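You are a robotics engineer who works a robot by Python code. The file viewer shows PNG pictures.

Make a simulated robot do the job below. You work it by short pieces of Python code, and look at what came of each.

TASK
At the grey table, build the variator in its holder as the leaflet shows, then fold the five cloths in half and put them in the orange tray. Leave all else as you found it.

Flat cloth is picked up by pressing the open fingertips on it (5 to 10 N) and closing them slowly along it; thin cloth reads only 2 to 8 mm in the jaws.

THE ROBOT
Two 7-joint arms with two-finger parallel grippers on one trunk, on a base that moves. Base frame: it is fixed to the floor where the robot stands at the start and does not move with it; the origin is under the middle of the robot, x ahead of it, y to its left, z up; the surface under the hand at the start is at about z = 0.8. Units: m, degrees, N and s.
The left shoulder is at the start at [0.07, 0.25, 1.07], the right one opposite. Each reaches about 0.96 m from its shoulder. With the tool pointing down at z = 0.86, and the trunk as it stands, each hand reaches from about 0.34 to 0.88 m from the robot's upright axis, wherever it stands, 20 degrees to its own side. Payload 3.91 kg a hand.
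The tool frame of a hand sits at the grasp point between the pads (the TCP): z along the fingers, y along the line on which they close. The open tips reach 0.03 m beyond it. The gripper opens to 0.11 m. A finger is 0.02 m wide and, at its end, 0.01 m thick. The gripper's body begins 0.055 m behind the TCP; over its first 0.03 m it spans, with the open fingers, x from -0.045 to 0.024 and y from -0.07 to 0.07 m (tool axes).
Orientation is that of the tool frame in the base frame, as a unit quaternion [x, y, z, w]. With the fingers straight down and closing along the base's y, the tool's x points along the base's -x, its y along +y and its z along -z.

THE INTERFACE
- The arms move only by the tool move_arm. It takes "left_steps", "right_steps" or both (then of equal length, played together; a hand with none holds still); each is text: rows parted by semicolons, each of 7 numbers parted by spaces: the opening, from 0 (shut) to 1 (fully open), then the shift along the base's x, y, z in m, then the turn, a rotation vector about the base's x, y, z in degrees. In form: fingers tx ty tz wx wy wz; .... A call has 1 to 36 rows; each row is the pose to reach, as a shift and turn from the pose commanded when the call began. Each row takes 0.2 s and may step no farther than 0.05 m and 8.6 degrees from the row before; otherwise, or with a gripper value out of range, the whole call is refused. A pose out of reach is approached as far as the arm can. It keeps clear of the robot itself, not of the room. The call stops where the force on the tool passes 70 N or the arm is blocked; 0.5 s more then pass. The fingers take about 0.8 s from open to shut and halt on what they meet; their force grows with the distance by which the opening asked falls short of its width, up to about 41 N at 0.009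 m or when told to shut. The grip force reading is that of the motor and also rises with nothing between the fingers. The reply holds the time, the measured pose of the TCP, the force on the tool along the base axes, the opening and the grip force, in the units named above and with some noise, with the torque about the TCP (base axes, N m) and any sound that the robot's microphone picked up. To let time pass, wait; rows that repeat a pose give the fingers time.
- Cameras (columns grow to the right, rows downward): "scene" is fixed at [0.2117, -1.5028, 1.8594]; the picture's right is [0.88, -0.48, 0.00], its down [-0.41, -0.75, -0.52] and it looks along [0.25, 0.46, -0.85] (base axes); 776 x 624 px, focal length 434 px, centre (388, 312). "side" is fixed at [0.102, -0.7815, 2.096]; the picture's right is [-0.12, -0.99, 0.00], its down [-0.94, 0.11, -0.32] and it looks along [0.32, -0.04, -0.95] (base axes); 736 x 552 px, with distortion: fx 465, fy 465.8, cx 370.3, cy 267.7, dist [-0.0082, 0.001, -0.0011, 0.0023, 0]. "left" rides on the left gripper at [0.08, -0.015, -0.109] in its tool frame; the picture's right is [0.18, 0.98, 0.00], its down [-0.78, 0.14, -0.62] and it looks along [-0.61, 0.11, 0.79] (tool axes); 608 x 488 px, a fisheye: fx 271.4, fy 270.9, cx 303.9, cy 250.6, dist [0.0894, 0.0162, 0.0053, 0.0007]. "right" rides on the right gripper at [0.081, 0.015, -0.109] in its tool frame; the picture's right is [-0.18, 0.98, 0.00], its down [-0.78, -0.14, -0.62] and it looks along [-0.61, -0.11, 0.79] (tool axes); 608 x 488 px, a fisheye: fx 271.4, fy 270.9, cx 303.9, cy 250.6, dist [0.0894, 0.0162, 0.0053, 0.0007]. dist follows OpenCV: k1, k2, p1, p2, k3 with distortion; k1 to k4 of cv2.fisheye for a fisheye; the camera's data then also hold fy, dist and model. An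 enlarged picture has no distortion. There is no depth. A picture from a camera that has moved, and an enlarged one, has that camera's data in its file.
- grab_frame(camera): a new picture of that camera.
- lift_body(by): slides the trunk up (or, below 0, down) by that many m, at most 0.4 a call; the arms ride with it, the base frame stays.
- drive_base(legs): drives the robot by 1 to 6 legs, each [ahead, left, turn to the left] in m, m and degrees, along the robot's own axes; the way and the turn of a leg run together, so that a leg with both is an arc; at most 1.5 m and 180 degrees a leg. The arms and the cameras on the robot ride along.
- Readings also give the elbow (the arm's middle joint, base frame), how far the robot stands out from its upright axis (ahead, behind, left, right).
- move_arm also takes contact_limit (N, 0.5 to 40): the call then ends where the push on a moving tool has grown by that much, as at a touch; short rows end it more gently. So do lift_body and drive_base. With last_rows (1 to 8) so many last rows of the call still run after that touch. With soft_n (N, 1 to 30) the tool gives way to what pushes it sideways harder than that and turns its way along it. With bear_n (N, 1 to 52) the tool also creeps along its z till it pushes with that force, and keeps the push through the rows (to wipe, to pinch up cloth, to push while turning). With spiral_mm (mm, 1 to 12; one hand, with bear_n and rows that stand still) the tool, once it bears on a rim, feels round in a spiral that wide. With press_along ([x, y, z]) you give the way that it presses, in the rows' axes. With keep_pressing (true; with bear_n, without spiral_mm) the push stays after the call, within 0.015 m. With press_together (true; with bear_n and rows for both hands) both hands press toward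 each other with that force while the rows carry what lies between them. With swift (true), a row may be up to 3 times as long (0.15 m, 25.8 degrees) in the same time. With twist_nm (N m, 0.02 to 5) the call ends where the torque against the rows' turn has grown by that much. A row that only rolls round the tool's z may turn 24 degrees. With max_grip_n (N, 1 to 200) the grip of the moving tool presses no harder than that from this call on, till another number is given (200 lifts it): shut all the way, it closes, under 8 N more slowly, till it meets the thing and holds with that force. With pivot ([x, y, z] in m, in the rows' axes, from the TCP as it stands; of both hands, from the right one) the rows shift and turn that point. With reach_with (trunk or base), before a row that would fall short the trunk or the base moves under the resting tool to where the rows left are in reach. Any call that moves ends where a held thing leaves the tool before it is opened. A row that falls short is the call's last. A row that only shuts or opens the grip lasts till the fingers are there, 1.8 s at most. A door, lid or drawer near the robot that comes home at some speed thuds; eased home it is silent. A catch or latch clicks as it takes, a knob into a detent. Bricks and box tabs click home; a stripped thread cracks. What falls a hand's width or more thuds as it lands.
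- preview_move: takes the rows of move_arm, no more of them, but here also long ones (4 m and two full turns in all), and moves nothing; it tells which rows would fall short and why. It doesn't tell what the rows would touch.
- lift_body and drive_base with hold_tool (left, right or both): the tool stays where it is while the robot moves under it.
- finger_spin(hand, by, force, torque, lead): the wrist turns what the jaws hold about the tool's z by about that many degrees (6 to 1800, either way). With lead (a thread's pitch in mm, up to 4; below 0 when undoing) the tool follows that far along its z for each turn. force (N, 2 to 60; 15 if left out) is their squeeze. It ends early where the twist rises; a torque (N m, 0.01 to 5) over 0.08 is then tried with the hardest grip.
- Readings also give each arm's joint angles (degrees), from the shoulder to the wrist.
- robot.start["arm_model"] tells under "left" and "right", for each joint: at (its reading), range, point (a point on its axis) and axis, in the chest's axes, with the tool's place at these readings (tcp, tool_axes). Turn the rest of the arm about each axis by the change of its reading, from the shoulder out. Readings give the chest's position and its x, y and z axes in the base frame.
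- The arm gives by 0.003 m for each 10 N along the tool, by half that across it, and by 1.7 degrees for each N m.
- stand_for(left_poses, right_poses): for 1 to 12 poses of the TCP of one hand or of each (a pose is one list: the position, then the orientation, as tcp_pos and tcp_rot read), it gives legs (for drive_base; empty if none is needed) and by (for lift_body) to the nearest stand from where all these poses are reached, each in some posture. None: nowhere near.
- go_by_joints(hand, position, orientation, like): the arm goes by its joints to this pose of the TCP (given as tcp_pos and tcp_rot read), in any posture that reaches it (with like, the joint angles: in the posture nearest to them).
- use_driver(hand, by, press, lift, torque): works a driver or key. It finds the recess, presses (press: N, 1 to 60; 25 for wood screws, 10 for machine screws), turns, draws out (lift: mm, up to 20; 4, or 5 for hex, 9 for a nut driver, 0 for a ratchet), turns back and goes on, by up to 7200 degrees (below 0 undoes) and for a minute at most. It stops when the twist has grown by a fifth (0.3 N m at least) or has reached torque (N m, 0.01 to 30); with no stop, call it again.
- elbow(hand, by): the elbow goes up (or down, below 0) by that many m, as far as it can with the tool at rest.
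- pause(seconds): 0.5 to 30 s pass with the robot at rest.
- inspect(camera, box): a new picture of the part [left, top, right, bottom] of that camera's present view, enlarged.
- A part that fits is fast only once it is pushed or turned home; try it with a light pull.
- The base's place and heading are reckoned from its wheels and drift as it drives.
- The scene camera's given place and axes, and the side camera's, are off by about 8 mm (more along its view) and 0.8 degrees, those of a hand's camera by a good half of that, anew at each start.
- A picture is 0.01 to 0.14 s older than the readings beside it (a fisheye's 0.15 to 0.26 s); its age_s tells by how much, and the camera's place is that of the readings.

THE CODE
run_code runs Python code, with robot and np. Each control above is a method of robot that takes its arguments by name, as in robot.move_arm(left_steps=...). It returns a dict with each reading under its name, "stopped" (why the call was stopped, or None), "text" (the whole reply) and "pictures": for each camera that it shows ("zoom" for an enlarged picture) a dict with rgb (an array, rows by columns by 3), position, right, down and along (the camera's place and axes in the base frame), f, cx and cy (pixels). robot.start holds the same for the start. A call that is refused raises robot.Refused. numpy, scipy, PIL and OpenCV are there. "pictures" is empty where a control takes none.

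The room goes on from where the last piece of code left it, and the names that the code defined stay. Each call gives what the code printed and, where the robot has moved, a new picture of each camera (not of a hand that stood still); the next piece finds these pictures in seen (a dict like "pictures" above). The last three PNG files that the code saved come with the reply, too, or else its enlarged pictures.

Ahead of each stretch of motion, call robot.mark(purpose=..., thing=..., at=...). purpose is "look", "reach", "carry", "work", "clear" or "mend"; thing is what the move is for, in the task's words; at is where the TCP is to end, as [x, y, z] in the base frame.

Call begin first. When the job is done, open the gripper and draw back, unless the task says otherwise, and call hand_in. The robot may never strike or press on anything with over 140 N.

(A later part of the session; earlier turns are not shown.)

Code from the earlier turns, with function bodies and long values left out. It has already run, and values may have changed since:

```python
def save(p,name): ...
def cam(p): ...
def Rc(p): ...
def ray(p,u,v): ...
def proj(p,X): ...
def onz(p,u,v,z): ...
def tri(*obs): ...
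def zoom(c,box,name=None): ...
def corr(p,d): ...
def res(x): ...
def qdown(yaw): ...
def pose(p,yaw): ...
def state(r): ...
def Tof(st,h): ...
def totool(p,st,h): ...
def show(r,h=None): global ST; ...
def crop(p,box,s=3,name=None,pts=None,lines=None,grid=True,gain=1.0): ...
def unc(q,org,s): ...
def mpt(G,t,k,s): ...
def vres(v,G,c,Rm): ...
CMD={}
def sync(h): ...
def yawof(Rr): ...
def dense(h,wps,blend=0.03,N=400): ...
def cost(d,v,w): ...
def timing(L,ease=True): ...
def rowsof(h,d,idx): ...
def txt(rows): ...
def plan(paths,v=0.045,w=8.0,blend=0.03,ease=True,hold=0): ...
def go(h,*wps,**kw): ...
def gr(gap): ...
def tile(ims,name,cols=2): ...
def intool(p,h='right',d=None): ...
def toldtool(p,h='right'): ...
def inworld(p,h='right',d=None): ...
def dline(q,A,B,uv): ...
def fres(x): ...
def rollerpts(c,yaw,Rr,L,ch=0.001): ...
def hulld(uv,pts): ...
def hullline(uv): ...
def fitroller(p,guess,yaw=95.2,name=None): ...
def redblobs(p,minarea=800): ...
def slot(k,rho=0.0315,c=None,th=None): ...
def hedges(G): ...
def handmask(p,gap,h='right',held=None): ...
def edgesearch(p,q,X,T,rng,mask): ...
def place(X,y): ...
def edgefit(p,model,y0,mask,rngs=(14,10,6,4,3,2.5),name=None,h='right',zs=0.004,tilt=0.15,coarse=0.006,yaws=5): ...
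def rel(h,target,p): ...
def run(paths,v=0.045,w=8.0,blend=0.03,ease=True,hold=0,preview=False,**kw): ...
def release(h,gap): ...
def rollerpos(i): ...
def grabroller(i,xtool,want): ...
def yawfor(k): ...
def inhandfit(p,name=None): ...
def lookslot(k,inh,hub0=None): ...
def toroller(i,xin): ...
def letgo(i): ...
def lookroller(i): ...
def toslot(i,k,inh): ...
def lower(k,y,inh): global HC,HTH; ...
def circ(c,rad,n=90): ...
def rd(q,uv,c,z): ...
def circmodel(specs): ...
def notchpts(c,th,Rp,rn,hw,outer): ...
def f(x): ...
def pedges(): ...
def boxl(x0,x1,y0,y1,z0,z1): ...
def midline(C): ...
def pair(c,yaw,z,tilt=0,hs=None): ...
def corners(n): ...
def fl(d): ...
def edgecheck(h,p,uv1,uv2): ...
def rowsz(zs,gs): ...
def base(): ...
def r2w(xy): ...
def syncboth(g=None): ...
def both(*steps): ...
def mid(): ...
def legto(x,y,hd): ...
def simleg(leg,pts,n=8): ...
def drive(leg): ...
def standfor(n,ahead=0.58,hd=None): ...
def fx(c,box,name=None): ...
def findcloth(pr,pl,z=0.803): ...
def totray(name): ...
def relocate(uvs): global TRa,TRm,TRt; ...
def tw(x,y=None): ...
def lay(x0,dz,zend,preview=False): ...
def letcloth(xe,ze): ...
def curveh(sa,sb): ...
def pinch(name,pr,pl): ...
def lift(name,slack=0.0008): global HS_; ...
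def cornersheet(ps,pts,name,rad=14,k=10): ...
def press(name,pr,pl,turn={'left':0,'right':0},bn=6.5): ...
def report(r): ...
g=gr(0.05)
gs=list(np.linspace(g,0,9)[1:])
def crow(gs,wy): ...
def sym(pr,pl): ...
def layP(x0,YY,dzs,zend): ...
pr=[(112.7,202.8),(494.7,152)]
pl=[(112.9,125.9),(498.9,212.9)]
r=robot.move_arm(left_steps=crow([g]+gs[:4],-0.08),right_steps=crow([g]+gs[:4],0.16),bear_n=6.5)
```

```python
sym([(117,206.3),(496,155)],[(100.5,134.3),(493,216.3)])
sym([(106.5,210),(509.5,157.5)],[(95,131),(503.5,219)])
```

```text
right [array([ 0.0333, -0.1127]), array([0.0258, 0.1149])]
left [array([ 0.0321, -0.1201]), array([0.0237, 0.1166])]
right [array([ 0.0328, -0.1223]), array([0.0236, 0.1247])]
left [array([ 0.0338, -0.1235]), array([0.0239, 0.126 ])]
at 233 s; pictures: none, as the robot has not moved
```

```python
r=robot.move_arm(left_steps=crow(gs[4:],-0.12),right_steps=crow(gs[4:],-0.03),bear_n=6.5); show(r); report(r); syncboth(0.0)
zoom('right',[110,90,510,300],'a.png'); zoom('left',[100,110,510,300],'b.png')
```

```text
left pos [ 0.7489 -0.0389  0.8314] yaw -86.0 tilt 0.2 F [-0.7  0.6  6.2] gap 0.0025 grip 34.2 elbow [0.4439 0.1751 1.0471] J [ 86.   12.  -90.4  54.1  87.3 -86.6 -47.5]
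right pos [ 0.7578 -0.2273  0.831 ] yaw 93.8 tilt 0.3 F [-0.3 -0.6  7.3] gap 0.0023 grip 34.5 elbow [ 0.4809 -0.476   1.0421] J [ 85.   15.7 -88.5  57.2  85.9 -87.6 -48.5]
t 234.2 stopped None base [-0.0001, -0.1675, 3.8] chest [0.0048, -0.1684, 1.0749]
    ["left joints allow a turn about the tool's z of: [120.0, -220.0]", "right joints allow a turn about the tool's z of: [220.0, -120.0]"]
left dT [ 0.04 -0.02 -0.02] dF [-0.79  0.47  6.5 ] mean [-0.58  0.12  6.8 ] cop x 0.006723076923076923 tool z [-0.0001  0.0028 -1.    ]
right dT [-0.03 -0.08 -0.02] dF [-0.01 -1.01  7.45] mean [-0.54 -0.13  6.71] cop x 0.010778523489932884 tool z [-0.0042 -0.0016 -1.    ]
at 234 s; pictures: scene, right, left, side, a.png, b.png
```

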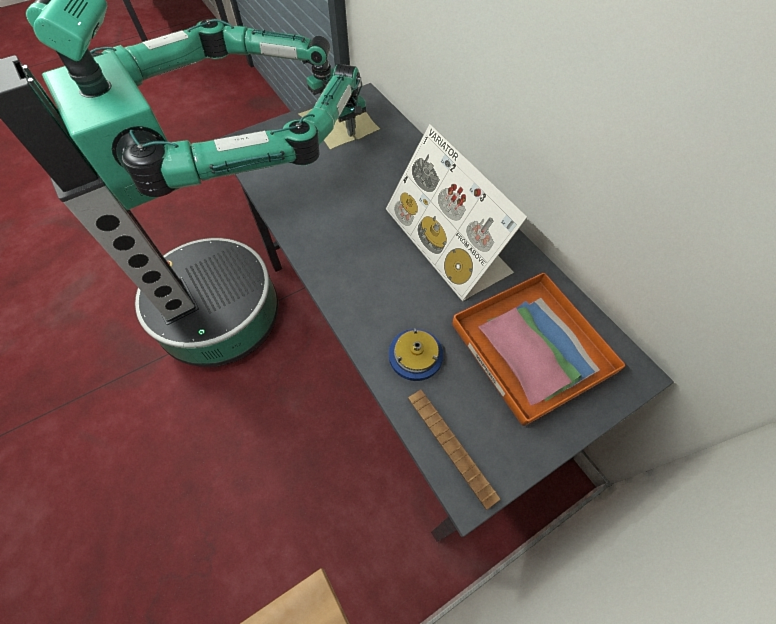

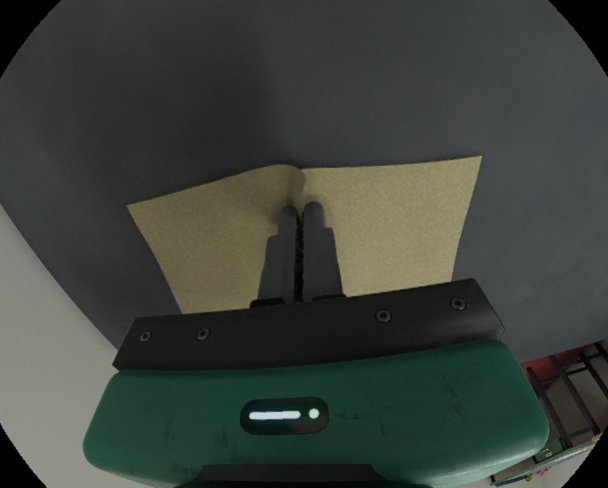

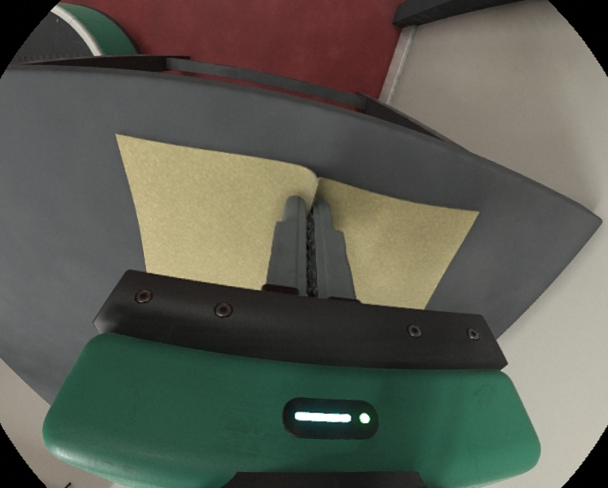

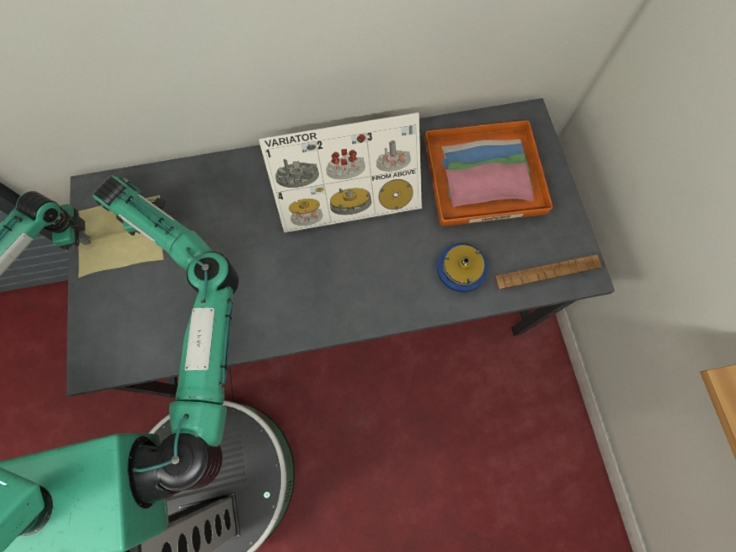

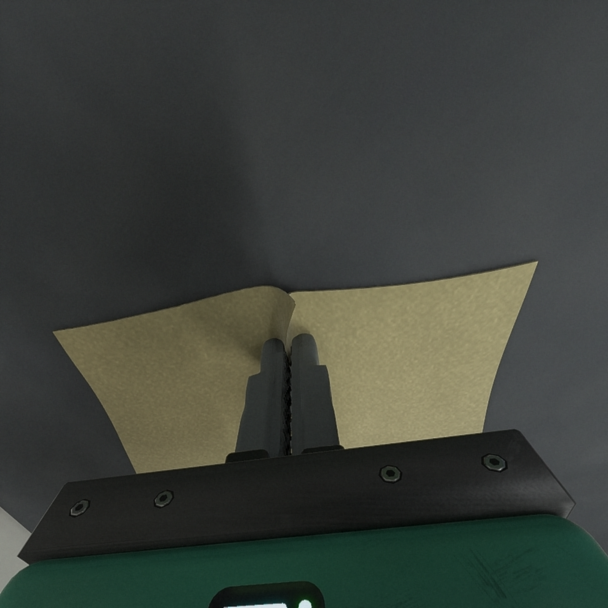

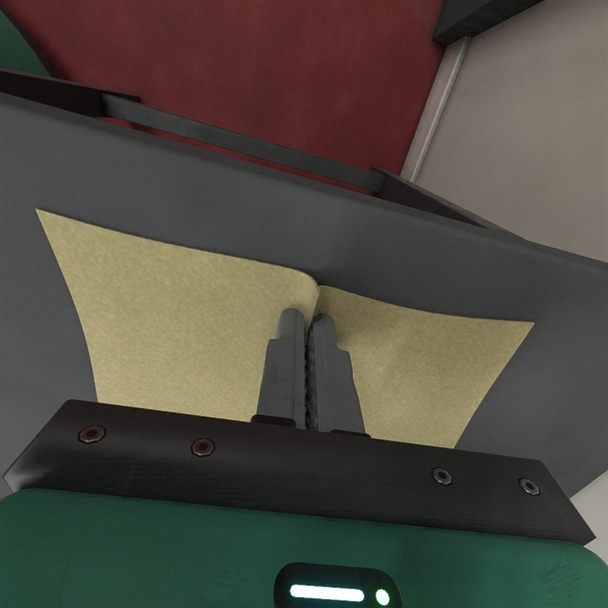

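```python
sym([(126.3,205.3),(482.3,155.3)],[(115,133.5),(479.3,211.5)])
leg=legto(0.118,-0.897,-20.4); print(leg); print(simleg(leg,[(0.56,0.135),(0.43,-0.43)],10))
syncboth(0.0); m,yw=mid(); HS_=np.linalg.norm(CMD['left'][0]-CMD['right'][0])/2-0.0008; cc=r2w([0.55,0])
robot.mark(purpose='work',thing='yellow cloth',at=[cc[0],cc[1]-0.095,1.05])
r=run(both((m,yw,0.995,0,0),(cc,base()[1],1.05,0,0)),v=0.028,blend=0.04,hold=2)
zoom('right',[220,60,400,240],'a.png'); zoom('left',[220,60,400,240],'b.png')
```

```text
right [array([ 0.0323, -0.1054]), array([0.0261, 0.1061])]
left [array([ 0.0332, -0.1104]), array([0.0244, 0.1045])]
[0.22383091195381985, -0.710076963038217, -24.2]
[[-0.0001 -0.1675  0.5497  0.0043  0.4575 -0.5681]
 [ 0.0281 -0.2453  0.5854 -0.0994  0.4664 -0.6668]
 [ 0.0527 -0.3242  0.6162 -0.2047  0.4707 -0.7659]
 [ 0.0735 -0.4043  0.642  -0.3113  0.4703 -0.8651]
 [ 0.0905 -0.4852  0.6627 -0.4191  0.4653 -0.9642]
 [ 0.1037 -0.5669  0.6784 -0.5276  0.4556 -1.0629]
 [ 0.1131 -0.6491  0.689  -0.6368  0.4413 -1.161 ]
 [ 0.1186 -0.7316  0.6945 -0.7464  0.4225 -1.2584]
 [ 0.1203 -0.8143  0.6948 -0.8561  0.3991 -1.3547]
 [ 0.118  -0.897   0.6899 -0.9657  0.3711 -1.4499]]
left pos [ 0.5428 -0.0364  1.0473] yaw -86.4 tilt 0.4 F [ 0.1  0.1 -0.5] gap 0.0025 grip 34.5 elbow [0.3871 0.293  1.1589] J [ 103.1   30.3  -82.2  100.2  104.  -101.7  -18.1]
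right pos [ 0.5556 -0.2248  1.0465] yaw 93.9 tilt 0.3 F [-0.3  0.3 -0.1] gap 0.0023 grip 34.0 elbow [ 0.4449 -0.5719  1.1589] J [ 103.1   29.9  -82.3  100.1  103.7 -101.5  -17.7]
t 237.8 stopped None base [-0.0001, -0.1674, 3.8] chest [0.0055, -0.168, 1.0752]
    ["left joints allow a turn about the tool's z of: [150.0, -220.0]", "right joints allow a turn about the tool's z of: [220.0, -150.0]"]
at 238 s; pictures: scene, right, left, side, a.png, b.png
```

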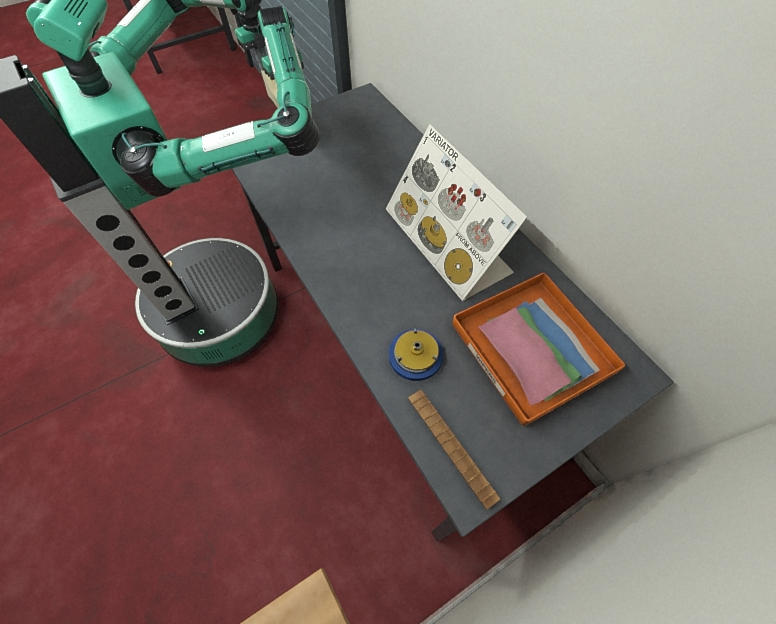

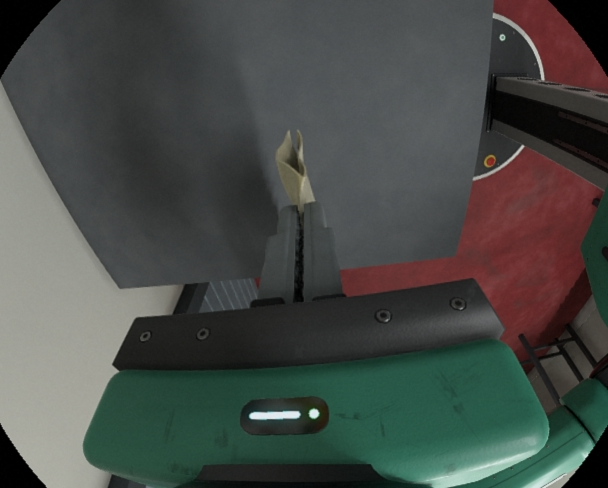

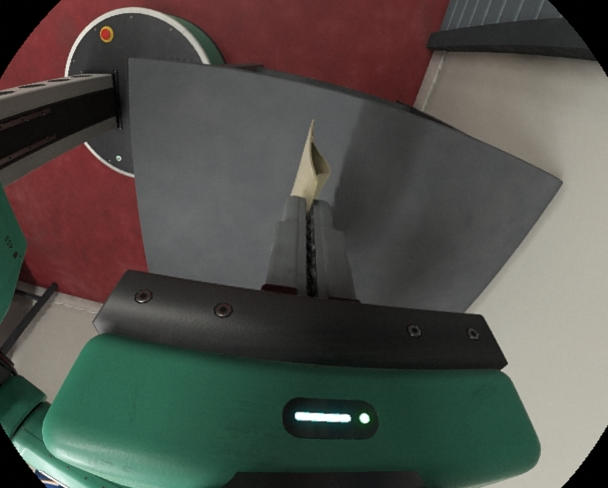

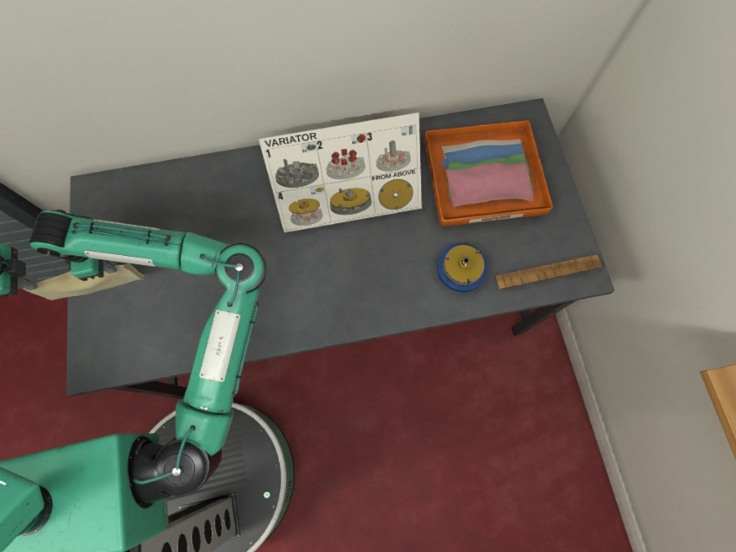

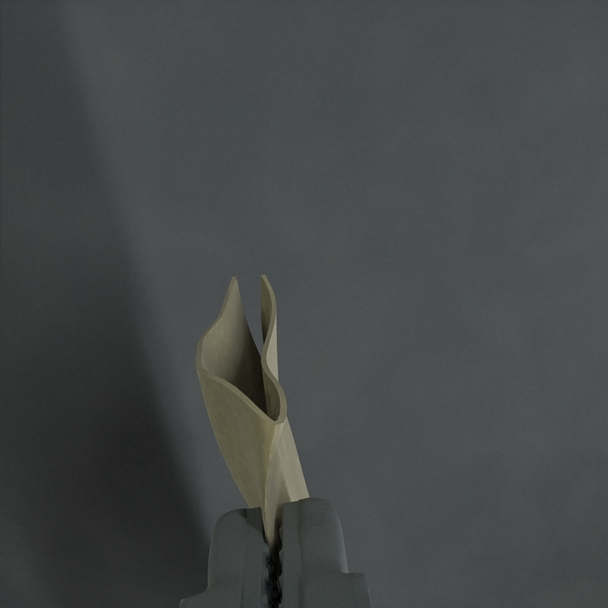

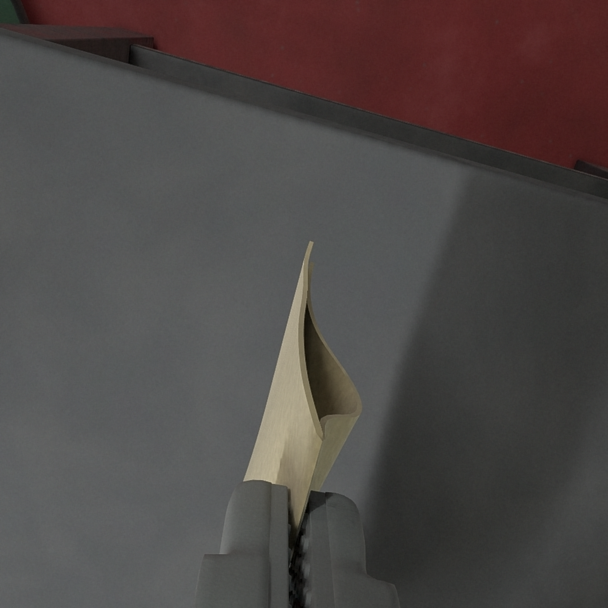

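```python
robot.mark(purpose='carry',thing='yellow cloth',at=[0.76,-1.36,0.865])
r=drive(legto(0.118,-0.905,-20.8))
zoom('right',[220,60,400,240],'a.png'); zoom('left',[220,60,400,240],'b.png')
```

```text
left pos [ 0.6621 -1.017   1.0474] yaw -111.7 tilt 0.3 F [ 0.  -0.2 -0.4] gap 0.0025 grip 34.2 elbow [ 0.662  -0.6528  1.1589] J [ 103.1   30.3  -82.2  100.2  104.  -101.7  -18.1]
right pos [ 0.5929 -1.1925  1.0465] yaw 68.7 tilt 0.2 F [-0.3  0.2 -0.1] gap 0.0023 grip 34.5 elbow [ 0.3453 -1.4599  1.1592] J [ 103.1   29.9  -82.3  100.2  103.7 -101.5  -17.7]
t 242.5 stopped None base [0.1179, -0.905, -21.5] chest [0.1201, -0.9062, 1.0751]
at 243 s; pictures: scene, right, left, side, a.png, b.png
```

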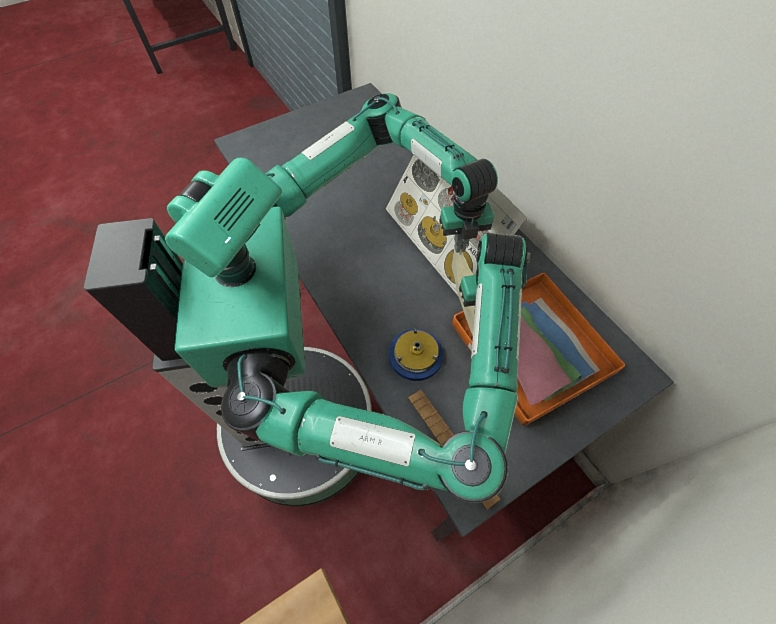

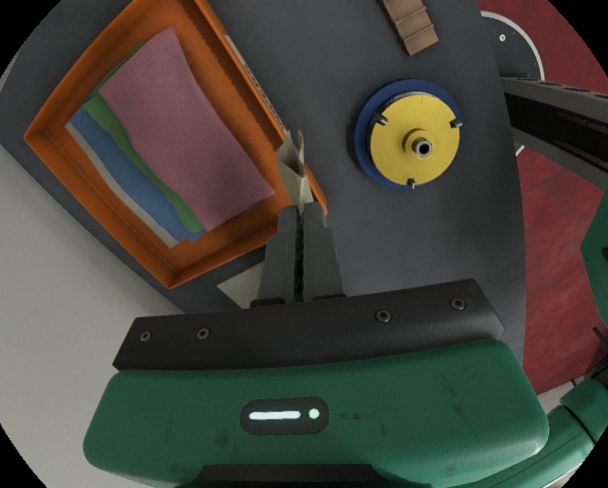

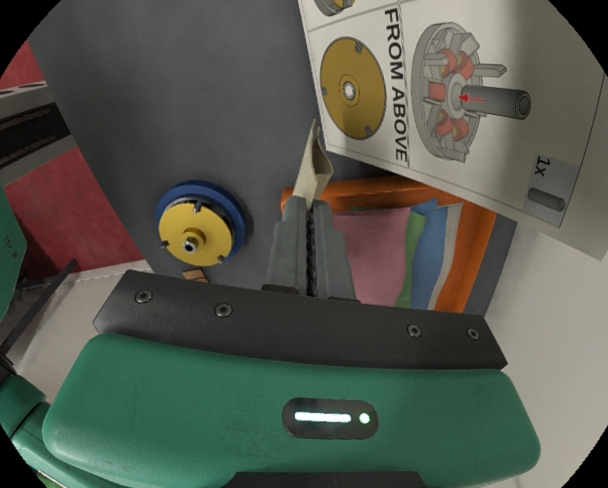

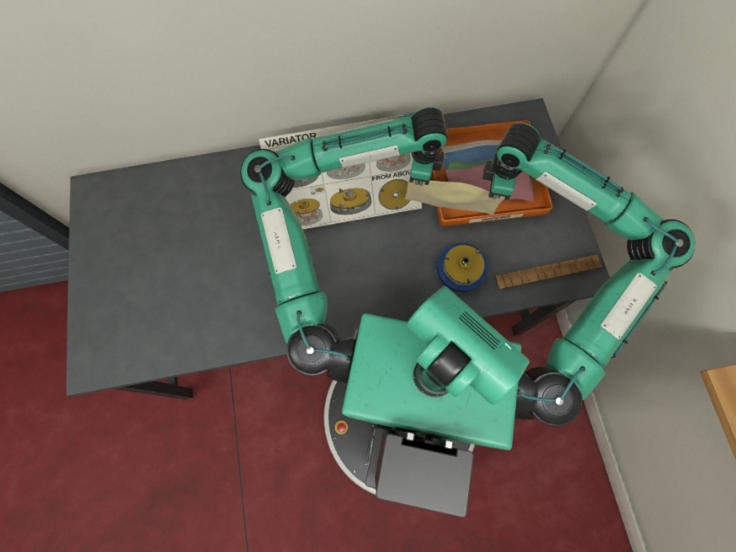

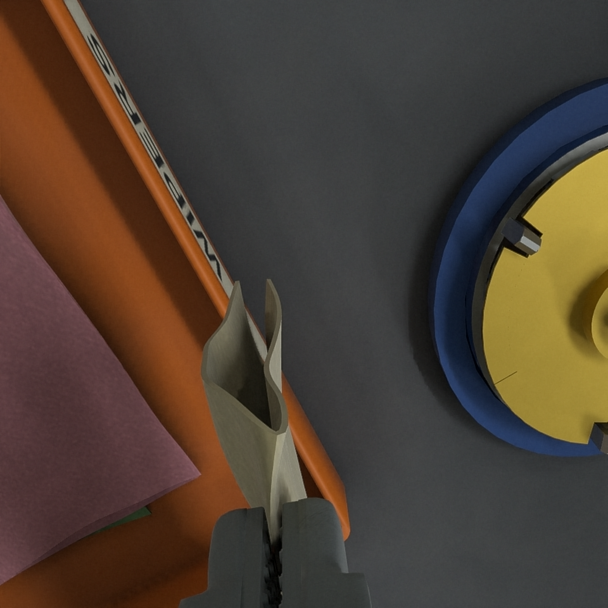

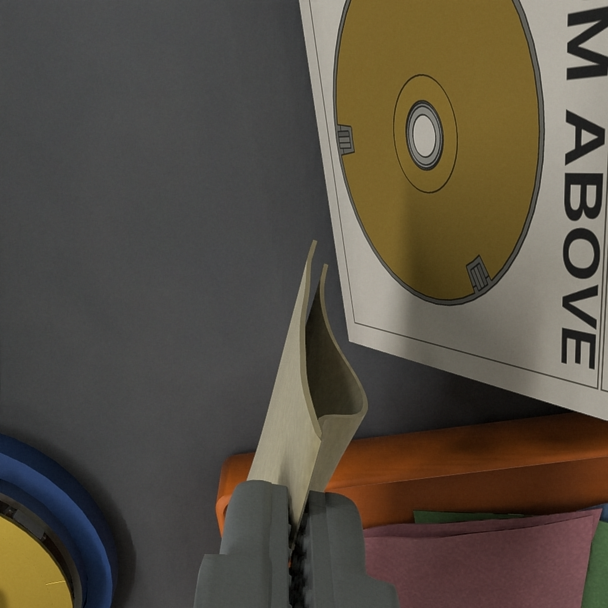

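```python
uvs=[(424,148),(326.3,214),(169,289.3),(23,135)]
cornersheet([seen['right']]*4,uvs,'a.png')
relocate(uvs)
a,b=layP(0.88,-1.238,[0.008,0.012,0.02,0.017],0.862)
run(a,v=0.035,w=5,blend=[0.05,0.02],preview=True)
run({h:a[h]+b[h] for h in a},v=0.045,w=8,blend=0.01,preview=True)
```

```text
shift [-0.0255 -0.0324] turn -2.953094875144371 res 0.0018180754561689105
12 rows; every row is in reach
13 rows; every row is in reach
at 243 s; pictures: scene, side, a.png
```

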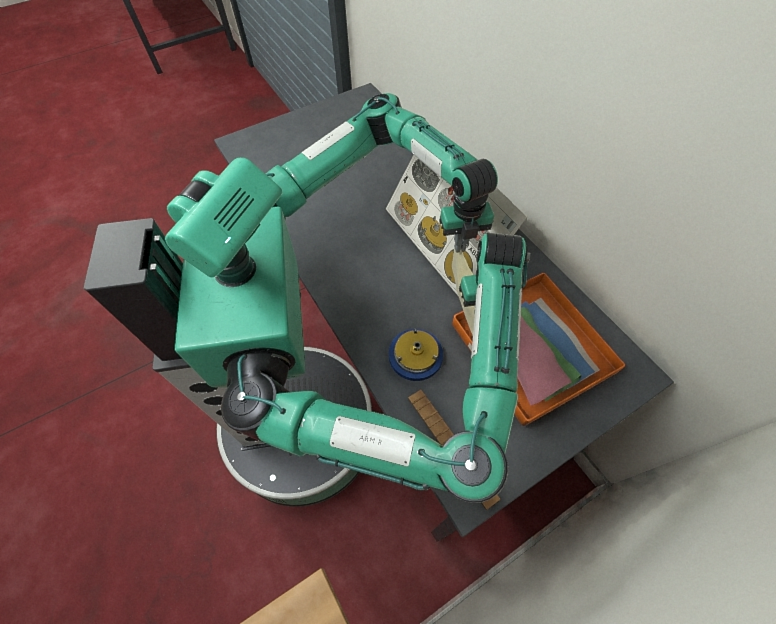

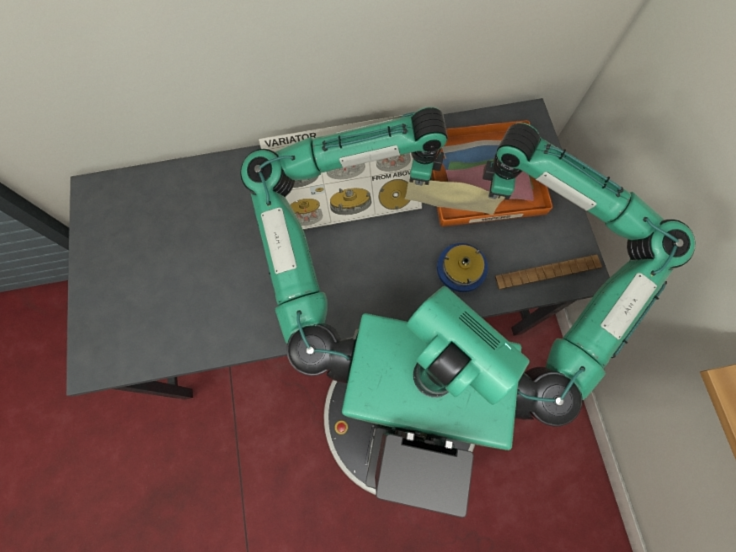

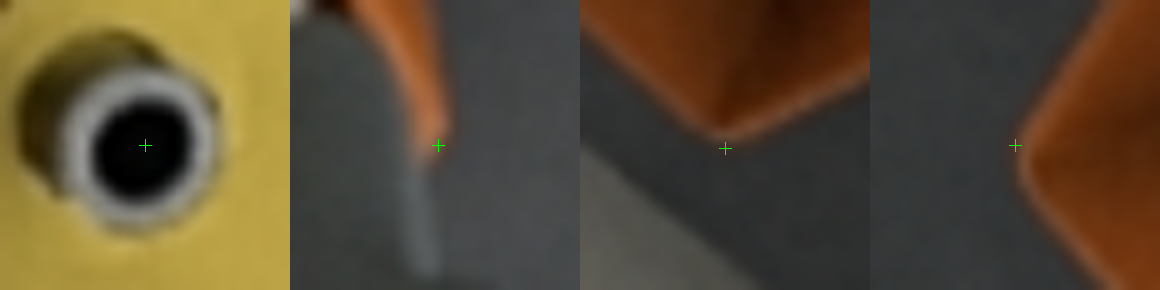

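```python
relocate([(423.8,148.5),(326.3,214.5),(168.6,288.3),(23.4,136.5)])
print('robot in tray frame',TRm.T@(base()[0]-TRt),base()[1]-TRa)
YP=-1.238
a,b=layP(0.88,YP,[0.008,0.012,0.02,0.017],0.862)
r=run(a,v=0.033,w=5,blend=[0.06,0.02],hold=1)
zoom('side',[415,110,565,230],'a.png'); zoom('right',[130,40,430,280],'b.png'); zoom('left',[180,40,480,280],'c.png')
```

```text
shift [-0.0253 -0.0322] turn -2.9272969381490284 res 0.0016002894201702644
robot in tray frame [ 0.1295 -0.9046] -18.572703061850973
left pos [ 0.8568 -1.1837  0.9556] yaw -94.4 tilt 24.7 F [-1.   1.1 -0.2] gap 0.0025 grip 34.0 elbow [ 0.649  -0.8251  1.1279] J [ 97.8   5.6 -95.5  58.   75.6 -81.4 -19. ]
right pos [ 0.844  -1.3699  0.9554] yaw 86.2 tilt 25.2 F [ 0.   0.7 -0.9] gap 0.0023 grip 34.5 elbow [ 0.3949 -1.4221  1.089 ] J [ 91.8  21.6 -83.7  55.6  80.2 -72.3 -73.1]
t 246.3 stopped None base [0.1179, -0.9049, -21.5] chest [0.1207, -0.9077, 1.075]
    ["left joints allow a turn about the tool's z of: [150.0, -230.0]", "right joints allow a turn about the tool's z of: [250.0, -90.0]"]
at 247 s; pictures: scene, right, left, side, a.png, b.png, c.png
```

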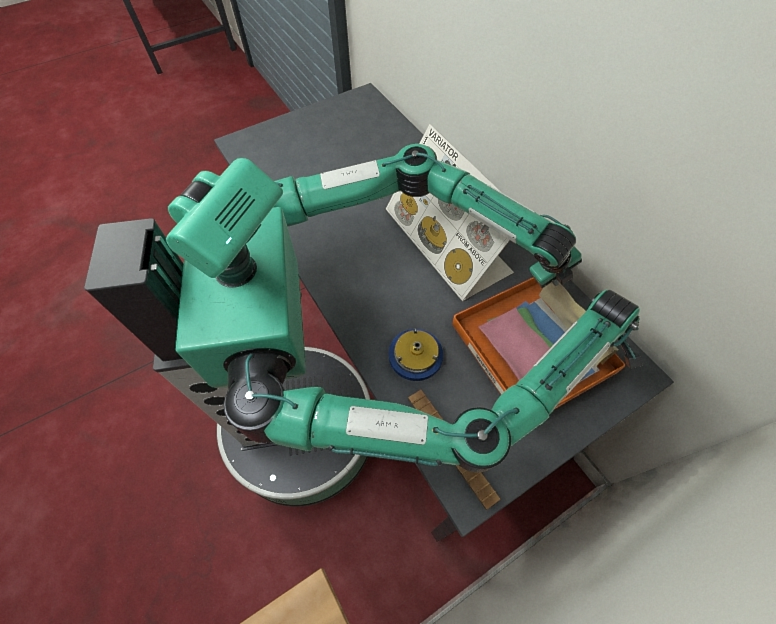

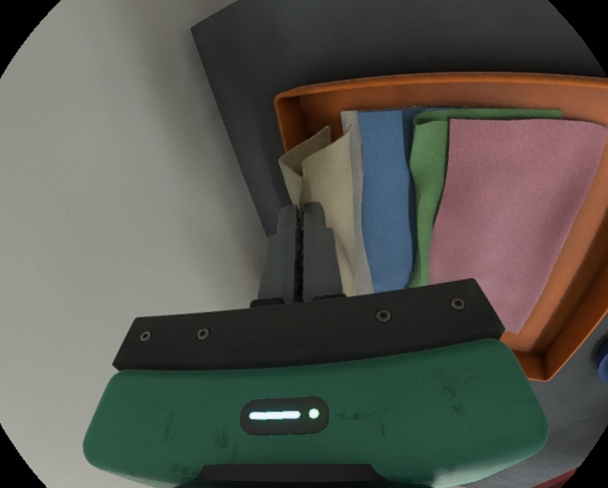

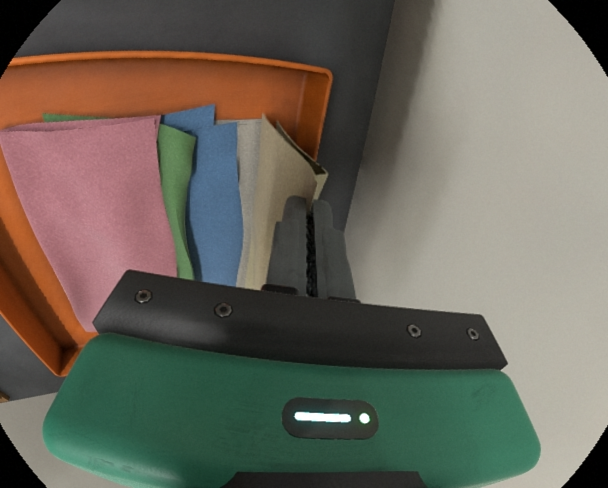

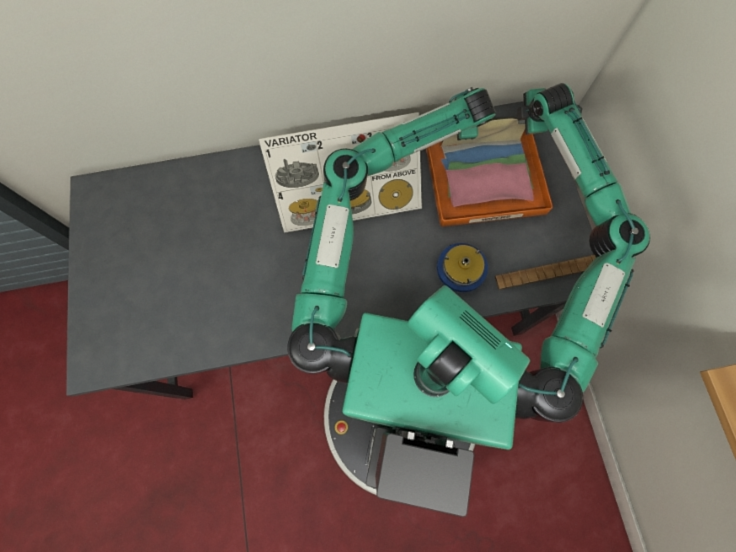

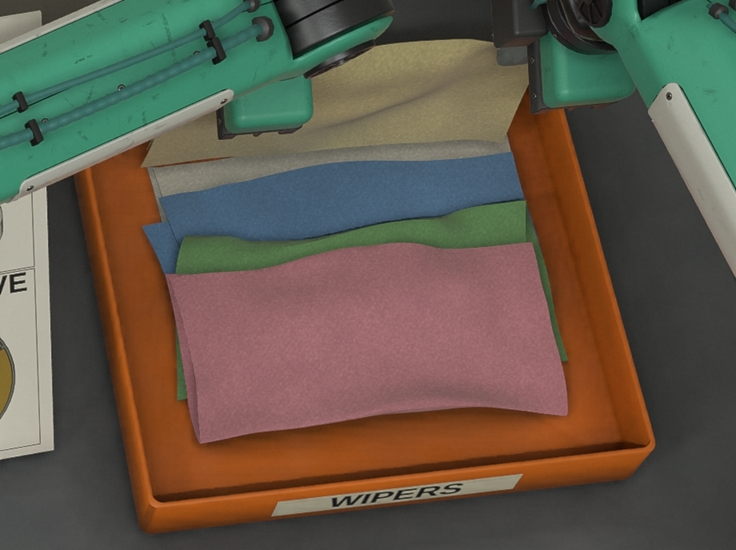

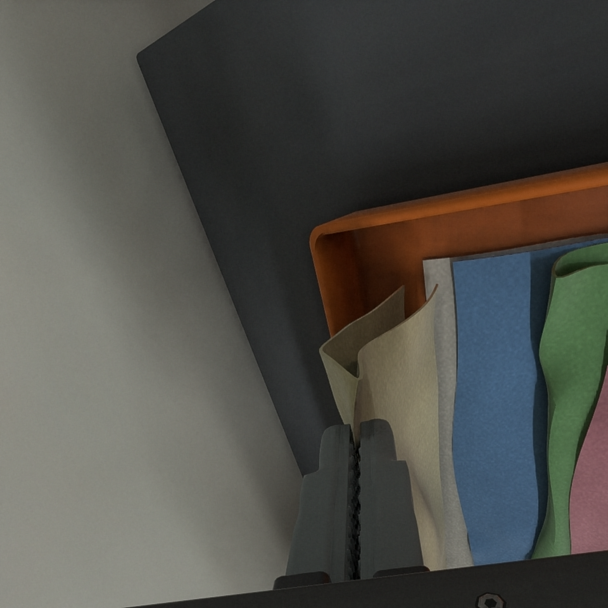

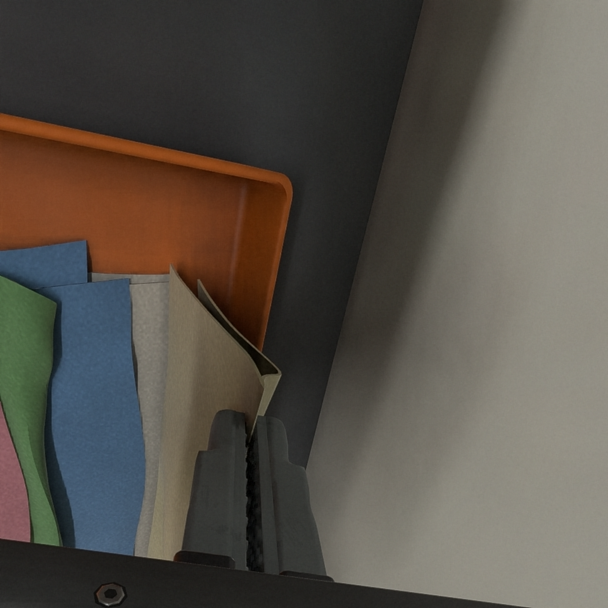

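```python
yw=-1+TRa; x0=0.88
b=both((tw(x0-0.032,YP),yw,0.936,25,0),(tw(x0-0.072,YP),yw,0.901,25,0),(tw(x0-0.102,YP),yw,0.875,28,0),(tw(x0-0.122,YP),yw,0.862,30,0))
r=run(b,v=0.015,blend=[0.02,0.015,0.008],hold=2)
zoom('side',[415,110,565,230],'a.png'); zoom('right',[130,90,430,300],'b.png'); zoom('left',[180,90,480,300],'c.png')
```

```text
left pos [ 0.7345 -1.177   0.8623] yaw -94.3 tilt 29.8 F [-0.9  1.1  0.2] gap 0.0025 grip 33.7 elbow [ 0.6579 -0.8039  1.0982] J [  93.9    8.9 -101.9   84.9   64.7  -81.7    7.3]
right pos [ 0.7217 -1.3639  0.8621] yaw 86.2 tilt 29.9 F [ 0.1  0.3 -1.2] gap 0.0023 grip 34.9 elbow [ 0.2872 -1.5099  1.0451] J [ 84.4  41.6 -88.3  90.9  68.6 -62.8 -53.9]
t 250.4 stopped None base [0.1179, -0.9049, -21.5] chest [0.1199, -0.9078, 1.0745]
    ["left joints allow a turn about the tool's z of: [180.0, -220.0]", "right joints allow a turn about the tool's z of: [290.0, -120.0]"]
at 250 s; pictures: scene, right, left, side, a.png, b.png, c.png
```

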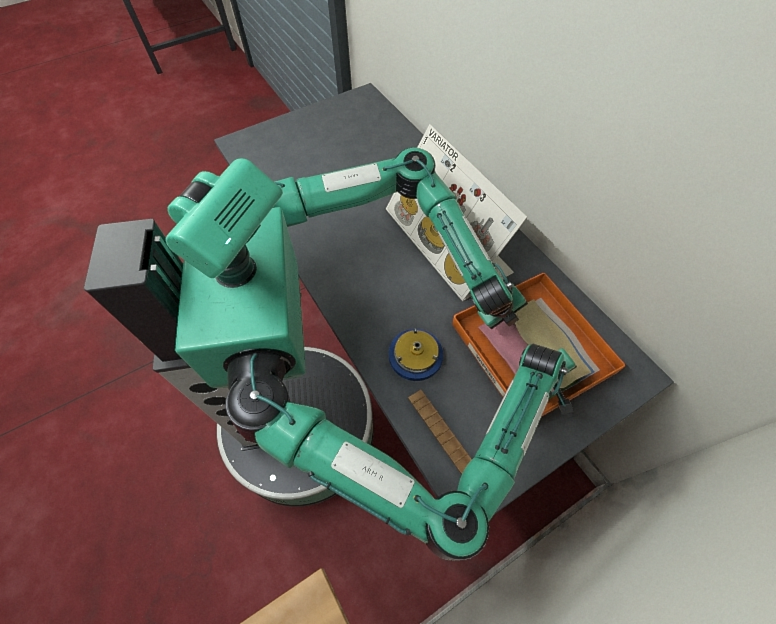

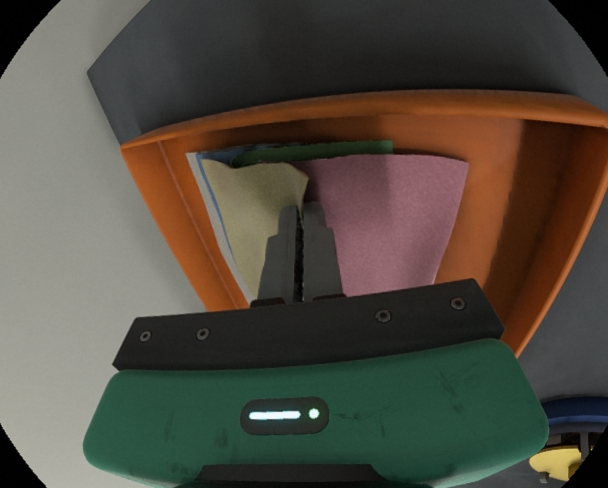

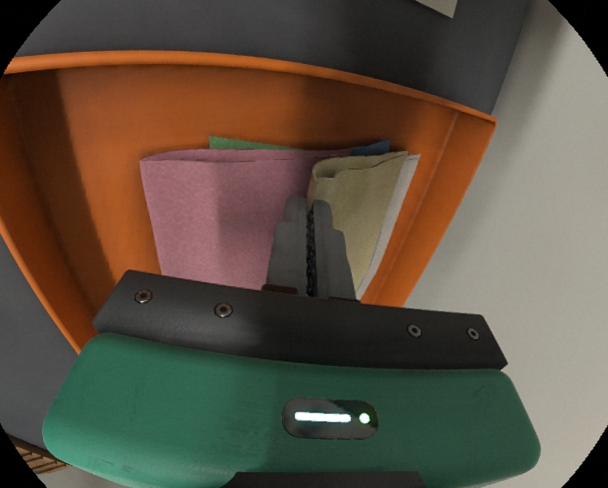

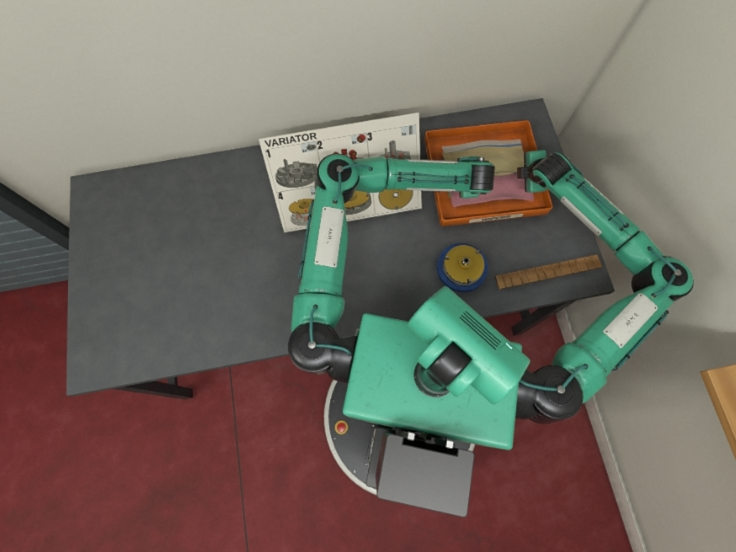

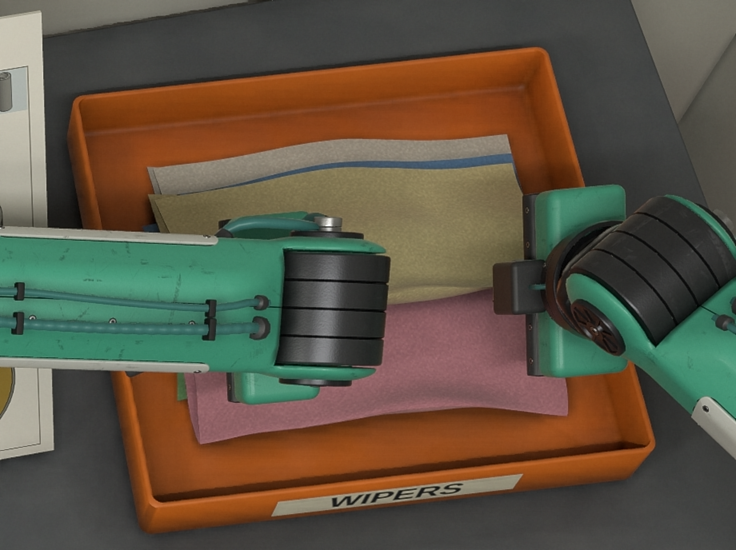

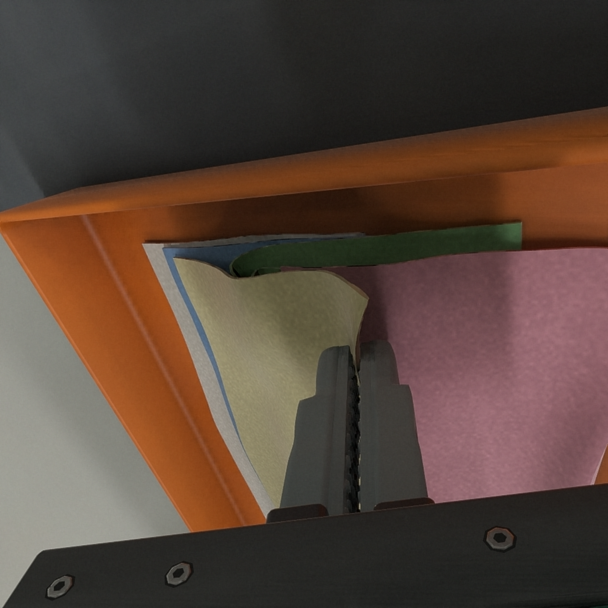

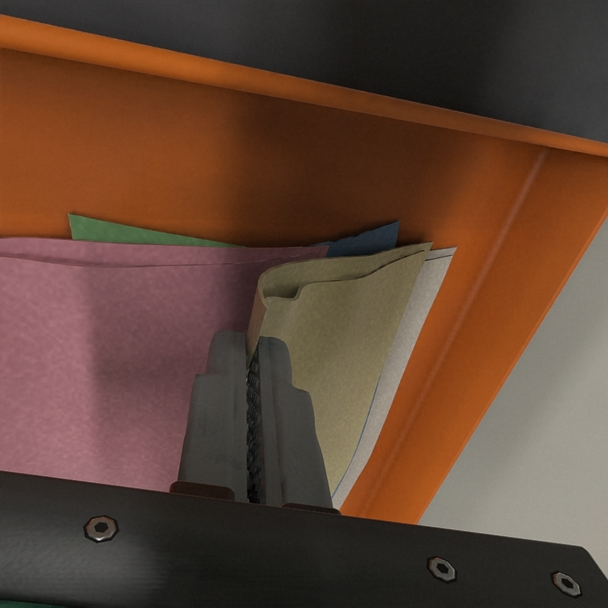

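```python
xe,ze=0.758,0.862
cc=r2w([0.53,0])
robot.mark(purpose='clear',thing='yellow cloth',at=[cc[0]-0.035,cc[1]-0.09,1.03])
r=run(both((tw(xe-0.002,YP),yw,ze+0.003,30,gr(0.02))),ease=False)
HS_=0.095
r=run(both((tw(xe-0.028,YP),yw,ze+0.026,30,gr(0.024)),(tw(0.695,YP+0.015),yw-3,0.965,15,gr(0.045)),(cc,base()[1],1.03,0,gr(0.075))),v=0.03,w=6,blend=[0.015,0.05],hold=2)
zoom('side',[415,110,565,230],'a.png'); zoom('right',[0,0,340,300],'b.png'); zoom('scene',[450,260,630,430],'c.png')
```

```text
left pos [ 0.7333 -1.1762  0.8646] yaw -94.3 tilt 30.1 F [-1.2  1.2  0. ] gap 0.0203 grip 0.1 elbow [ 0.6582 -0.8032  1.0991] J [  94.1    9.1 -101.8   85.4   64.4  -81.9    7.8]
right pos [ 0.7205 -1.3635  0.8648] yaw 86.2 tilt 30.3 F [ 0.2  0.5 -1.1] gap 0.0201 grip 0.0 elbow [ 0.2849 -1.511   1.0462] J [ 84.5  41.8 -88.3  91.5  68.2 -62.8 -53.5]
t 251.2 stopped None base [0.1179, -0.9049, -21.5] chest [0.1199, -0.9078, 1.0745]
    ["left joints allow a turn about the tool's z of: [180.0, -220.0]", "right joints allow a turn about the tool's z of: [290.0, -120.0]"]
left pos [ 0.646  -1.0105  1.0302] yaw -111.9 tilt 0.3 F [ 0.   0.2 -0.3] gap 0.0735 grip 0.1 elbow [ 0.6619 -0.6449  1.151 ] J [ 102.    31.4  -82.7  104.3  103.5 -100.3  -15.6]
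right pos [ 0.5766 -1.1875  1.0299] yaw 68.9 tilt 0.5 F [-0.2  0.6 -0.4] gap 0.0735 grip 0.1 elbow [ 0.3391 -1.4671  1.1499] J [ 101.8   31.3  -82.4  104.4  103.  -100.1  -15.4]
t 254.8 stopped None base [0.1179, -0.9049, -21.5] chest [0.1199, -0.9067, 1.0749]
    ["left joints allow a turn about the tool's z of: [150.0, -190.0]", "right joints allow a turn about the tool's z of: [190.0, -150.0]"]
at 255 s; pictures: scene, right, left, side, a.png, b.png, c.png
```

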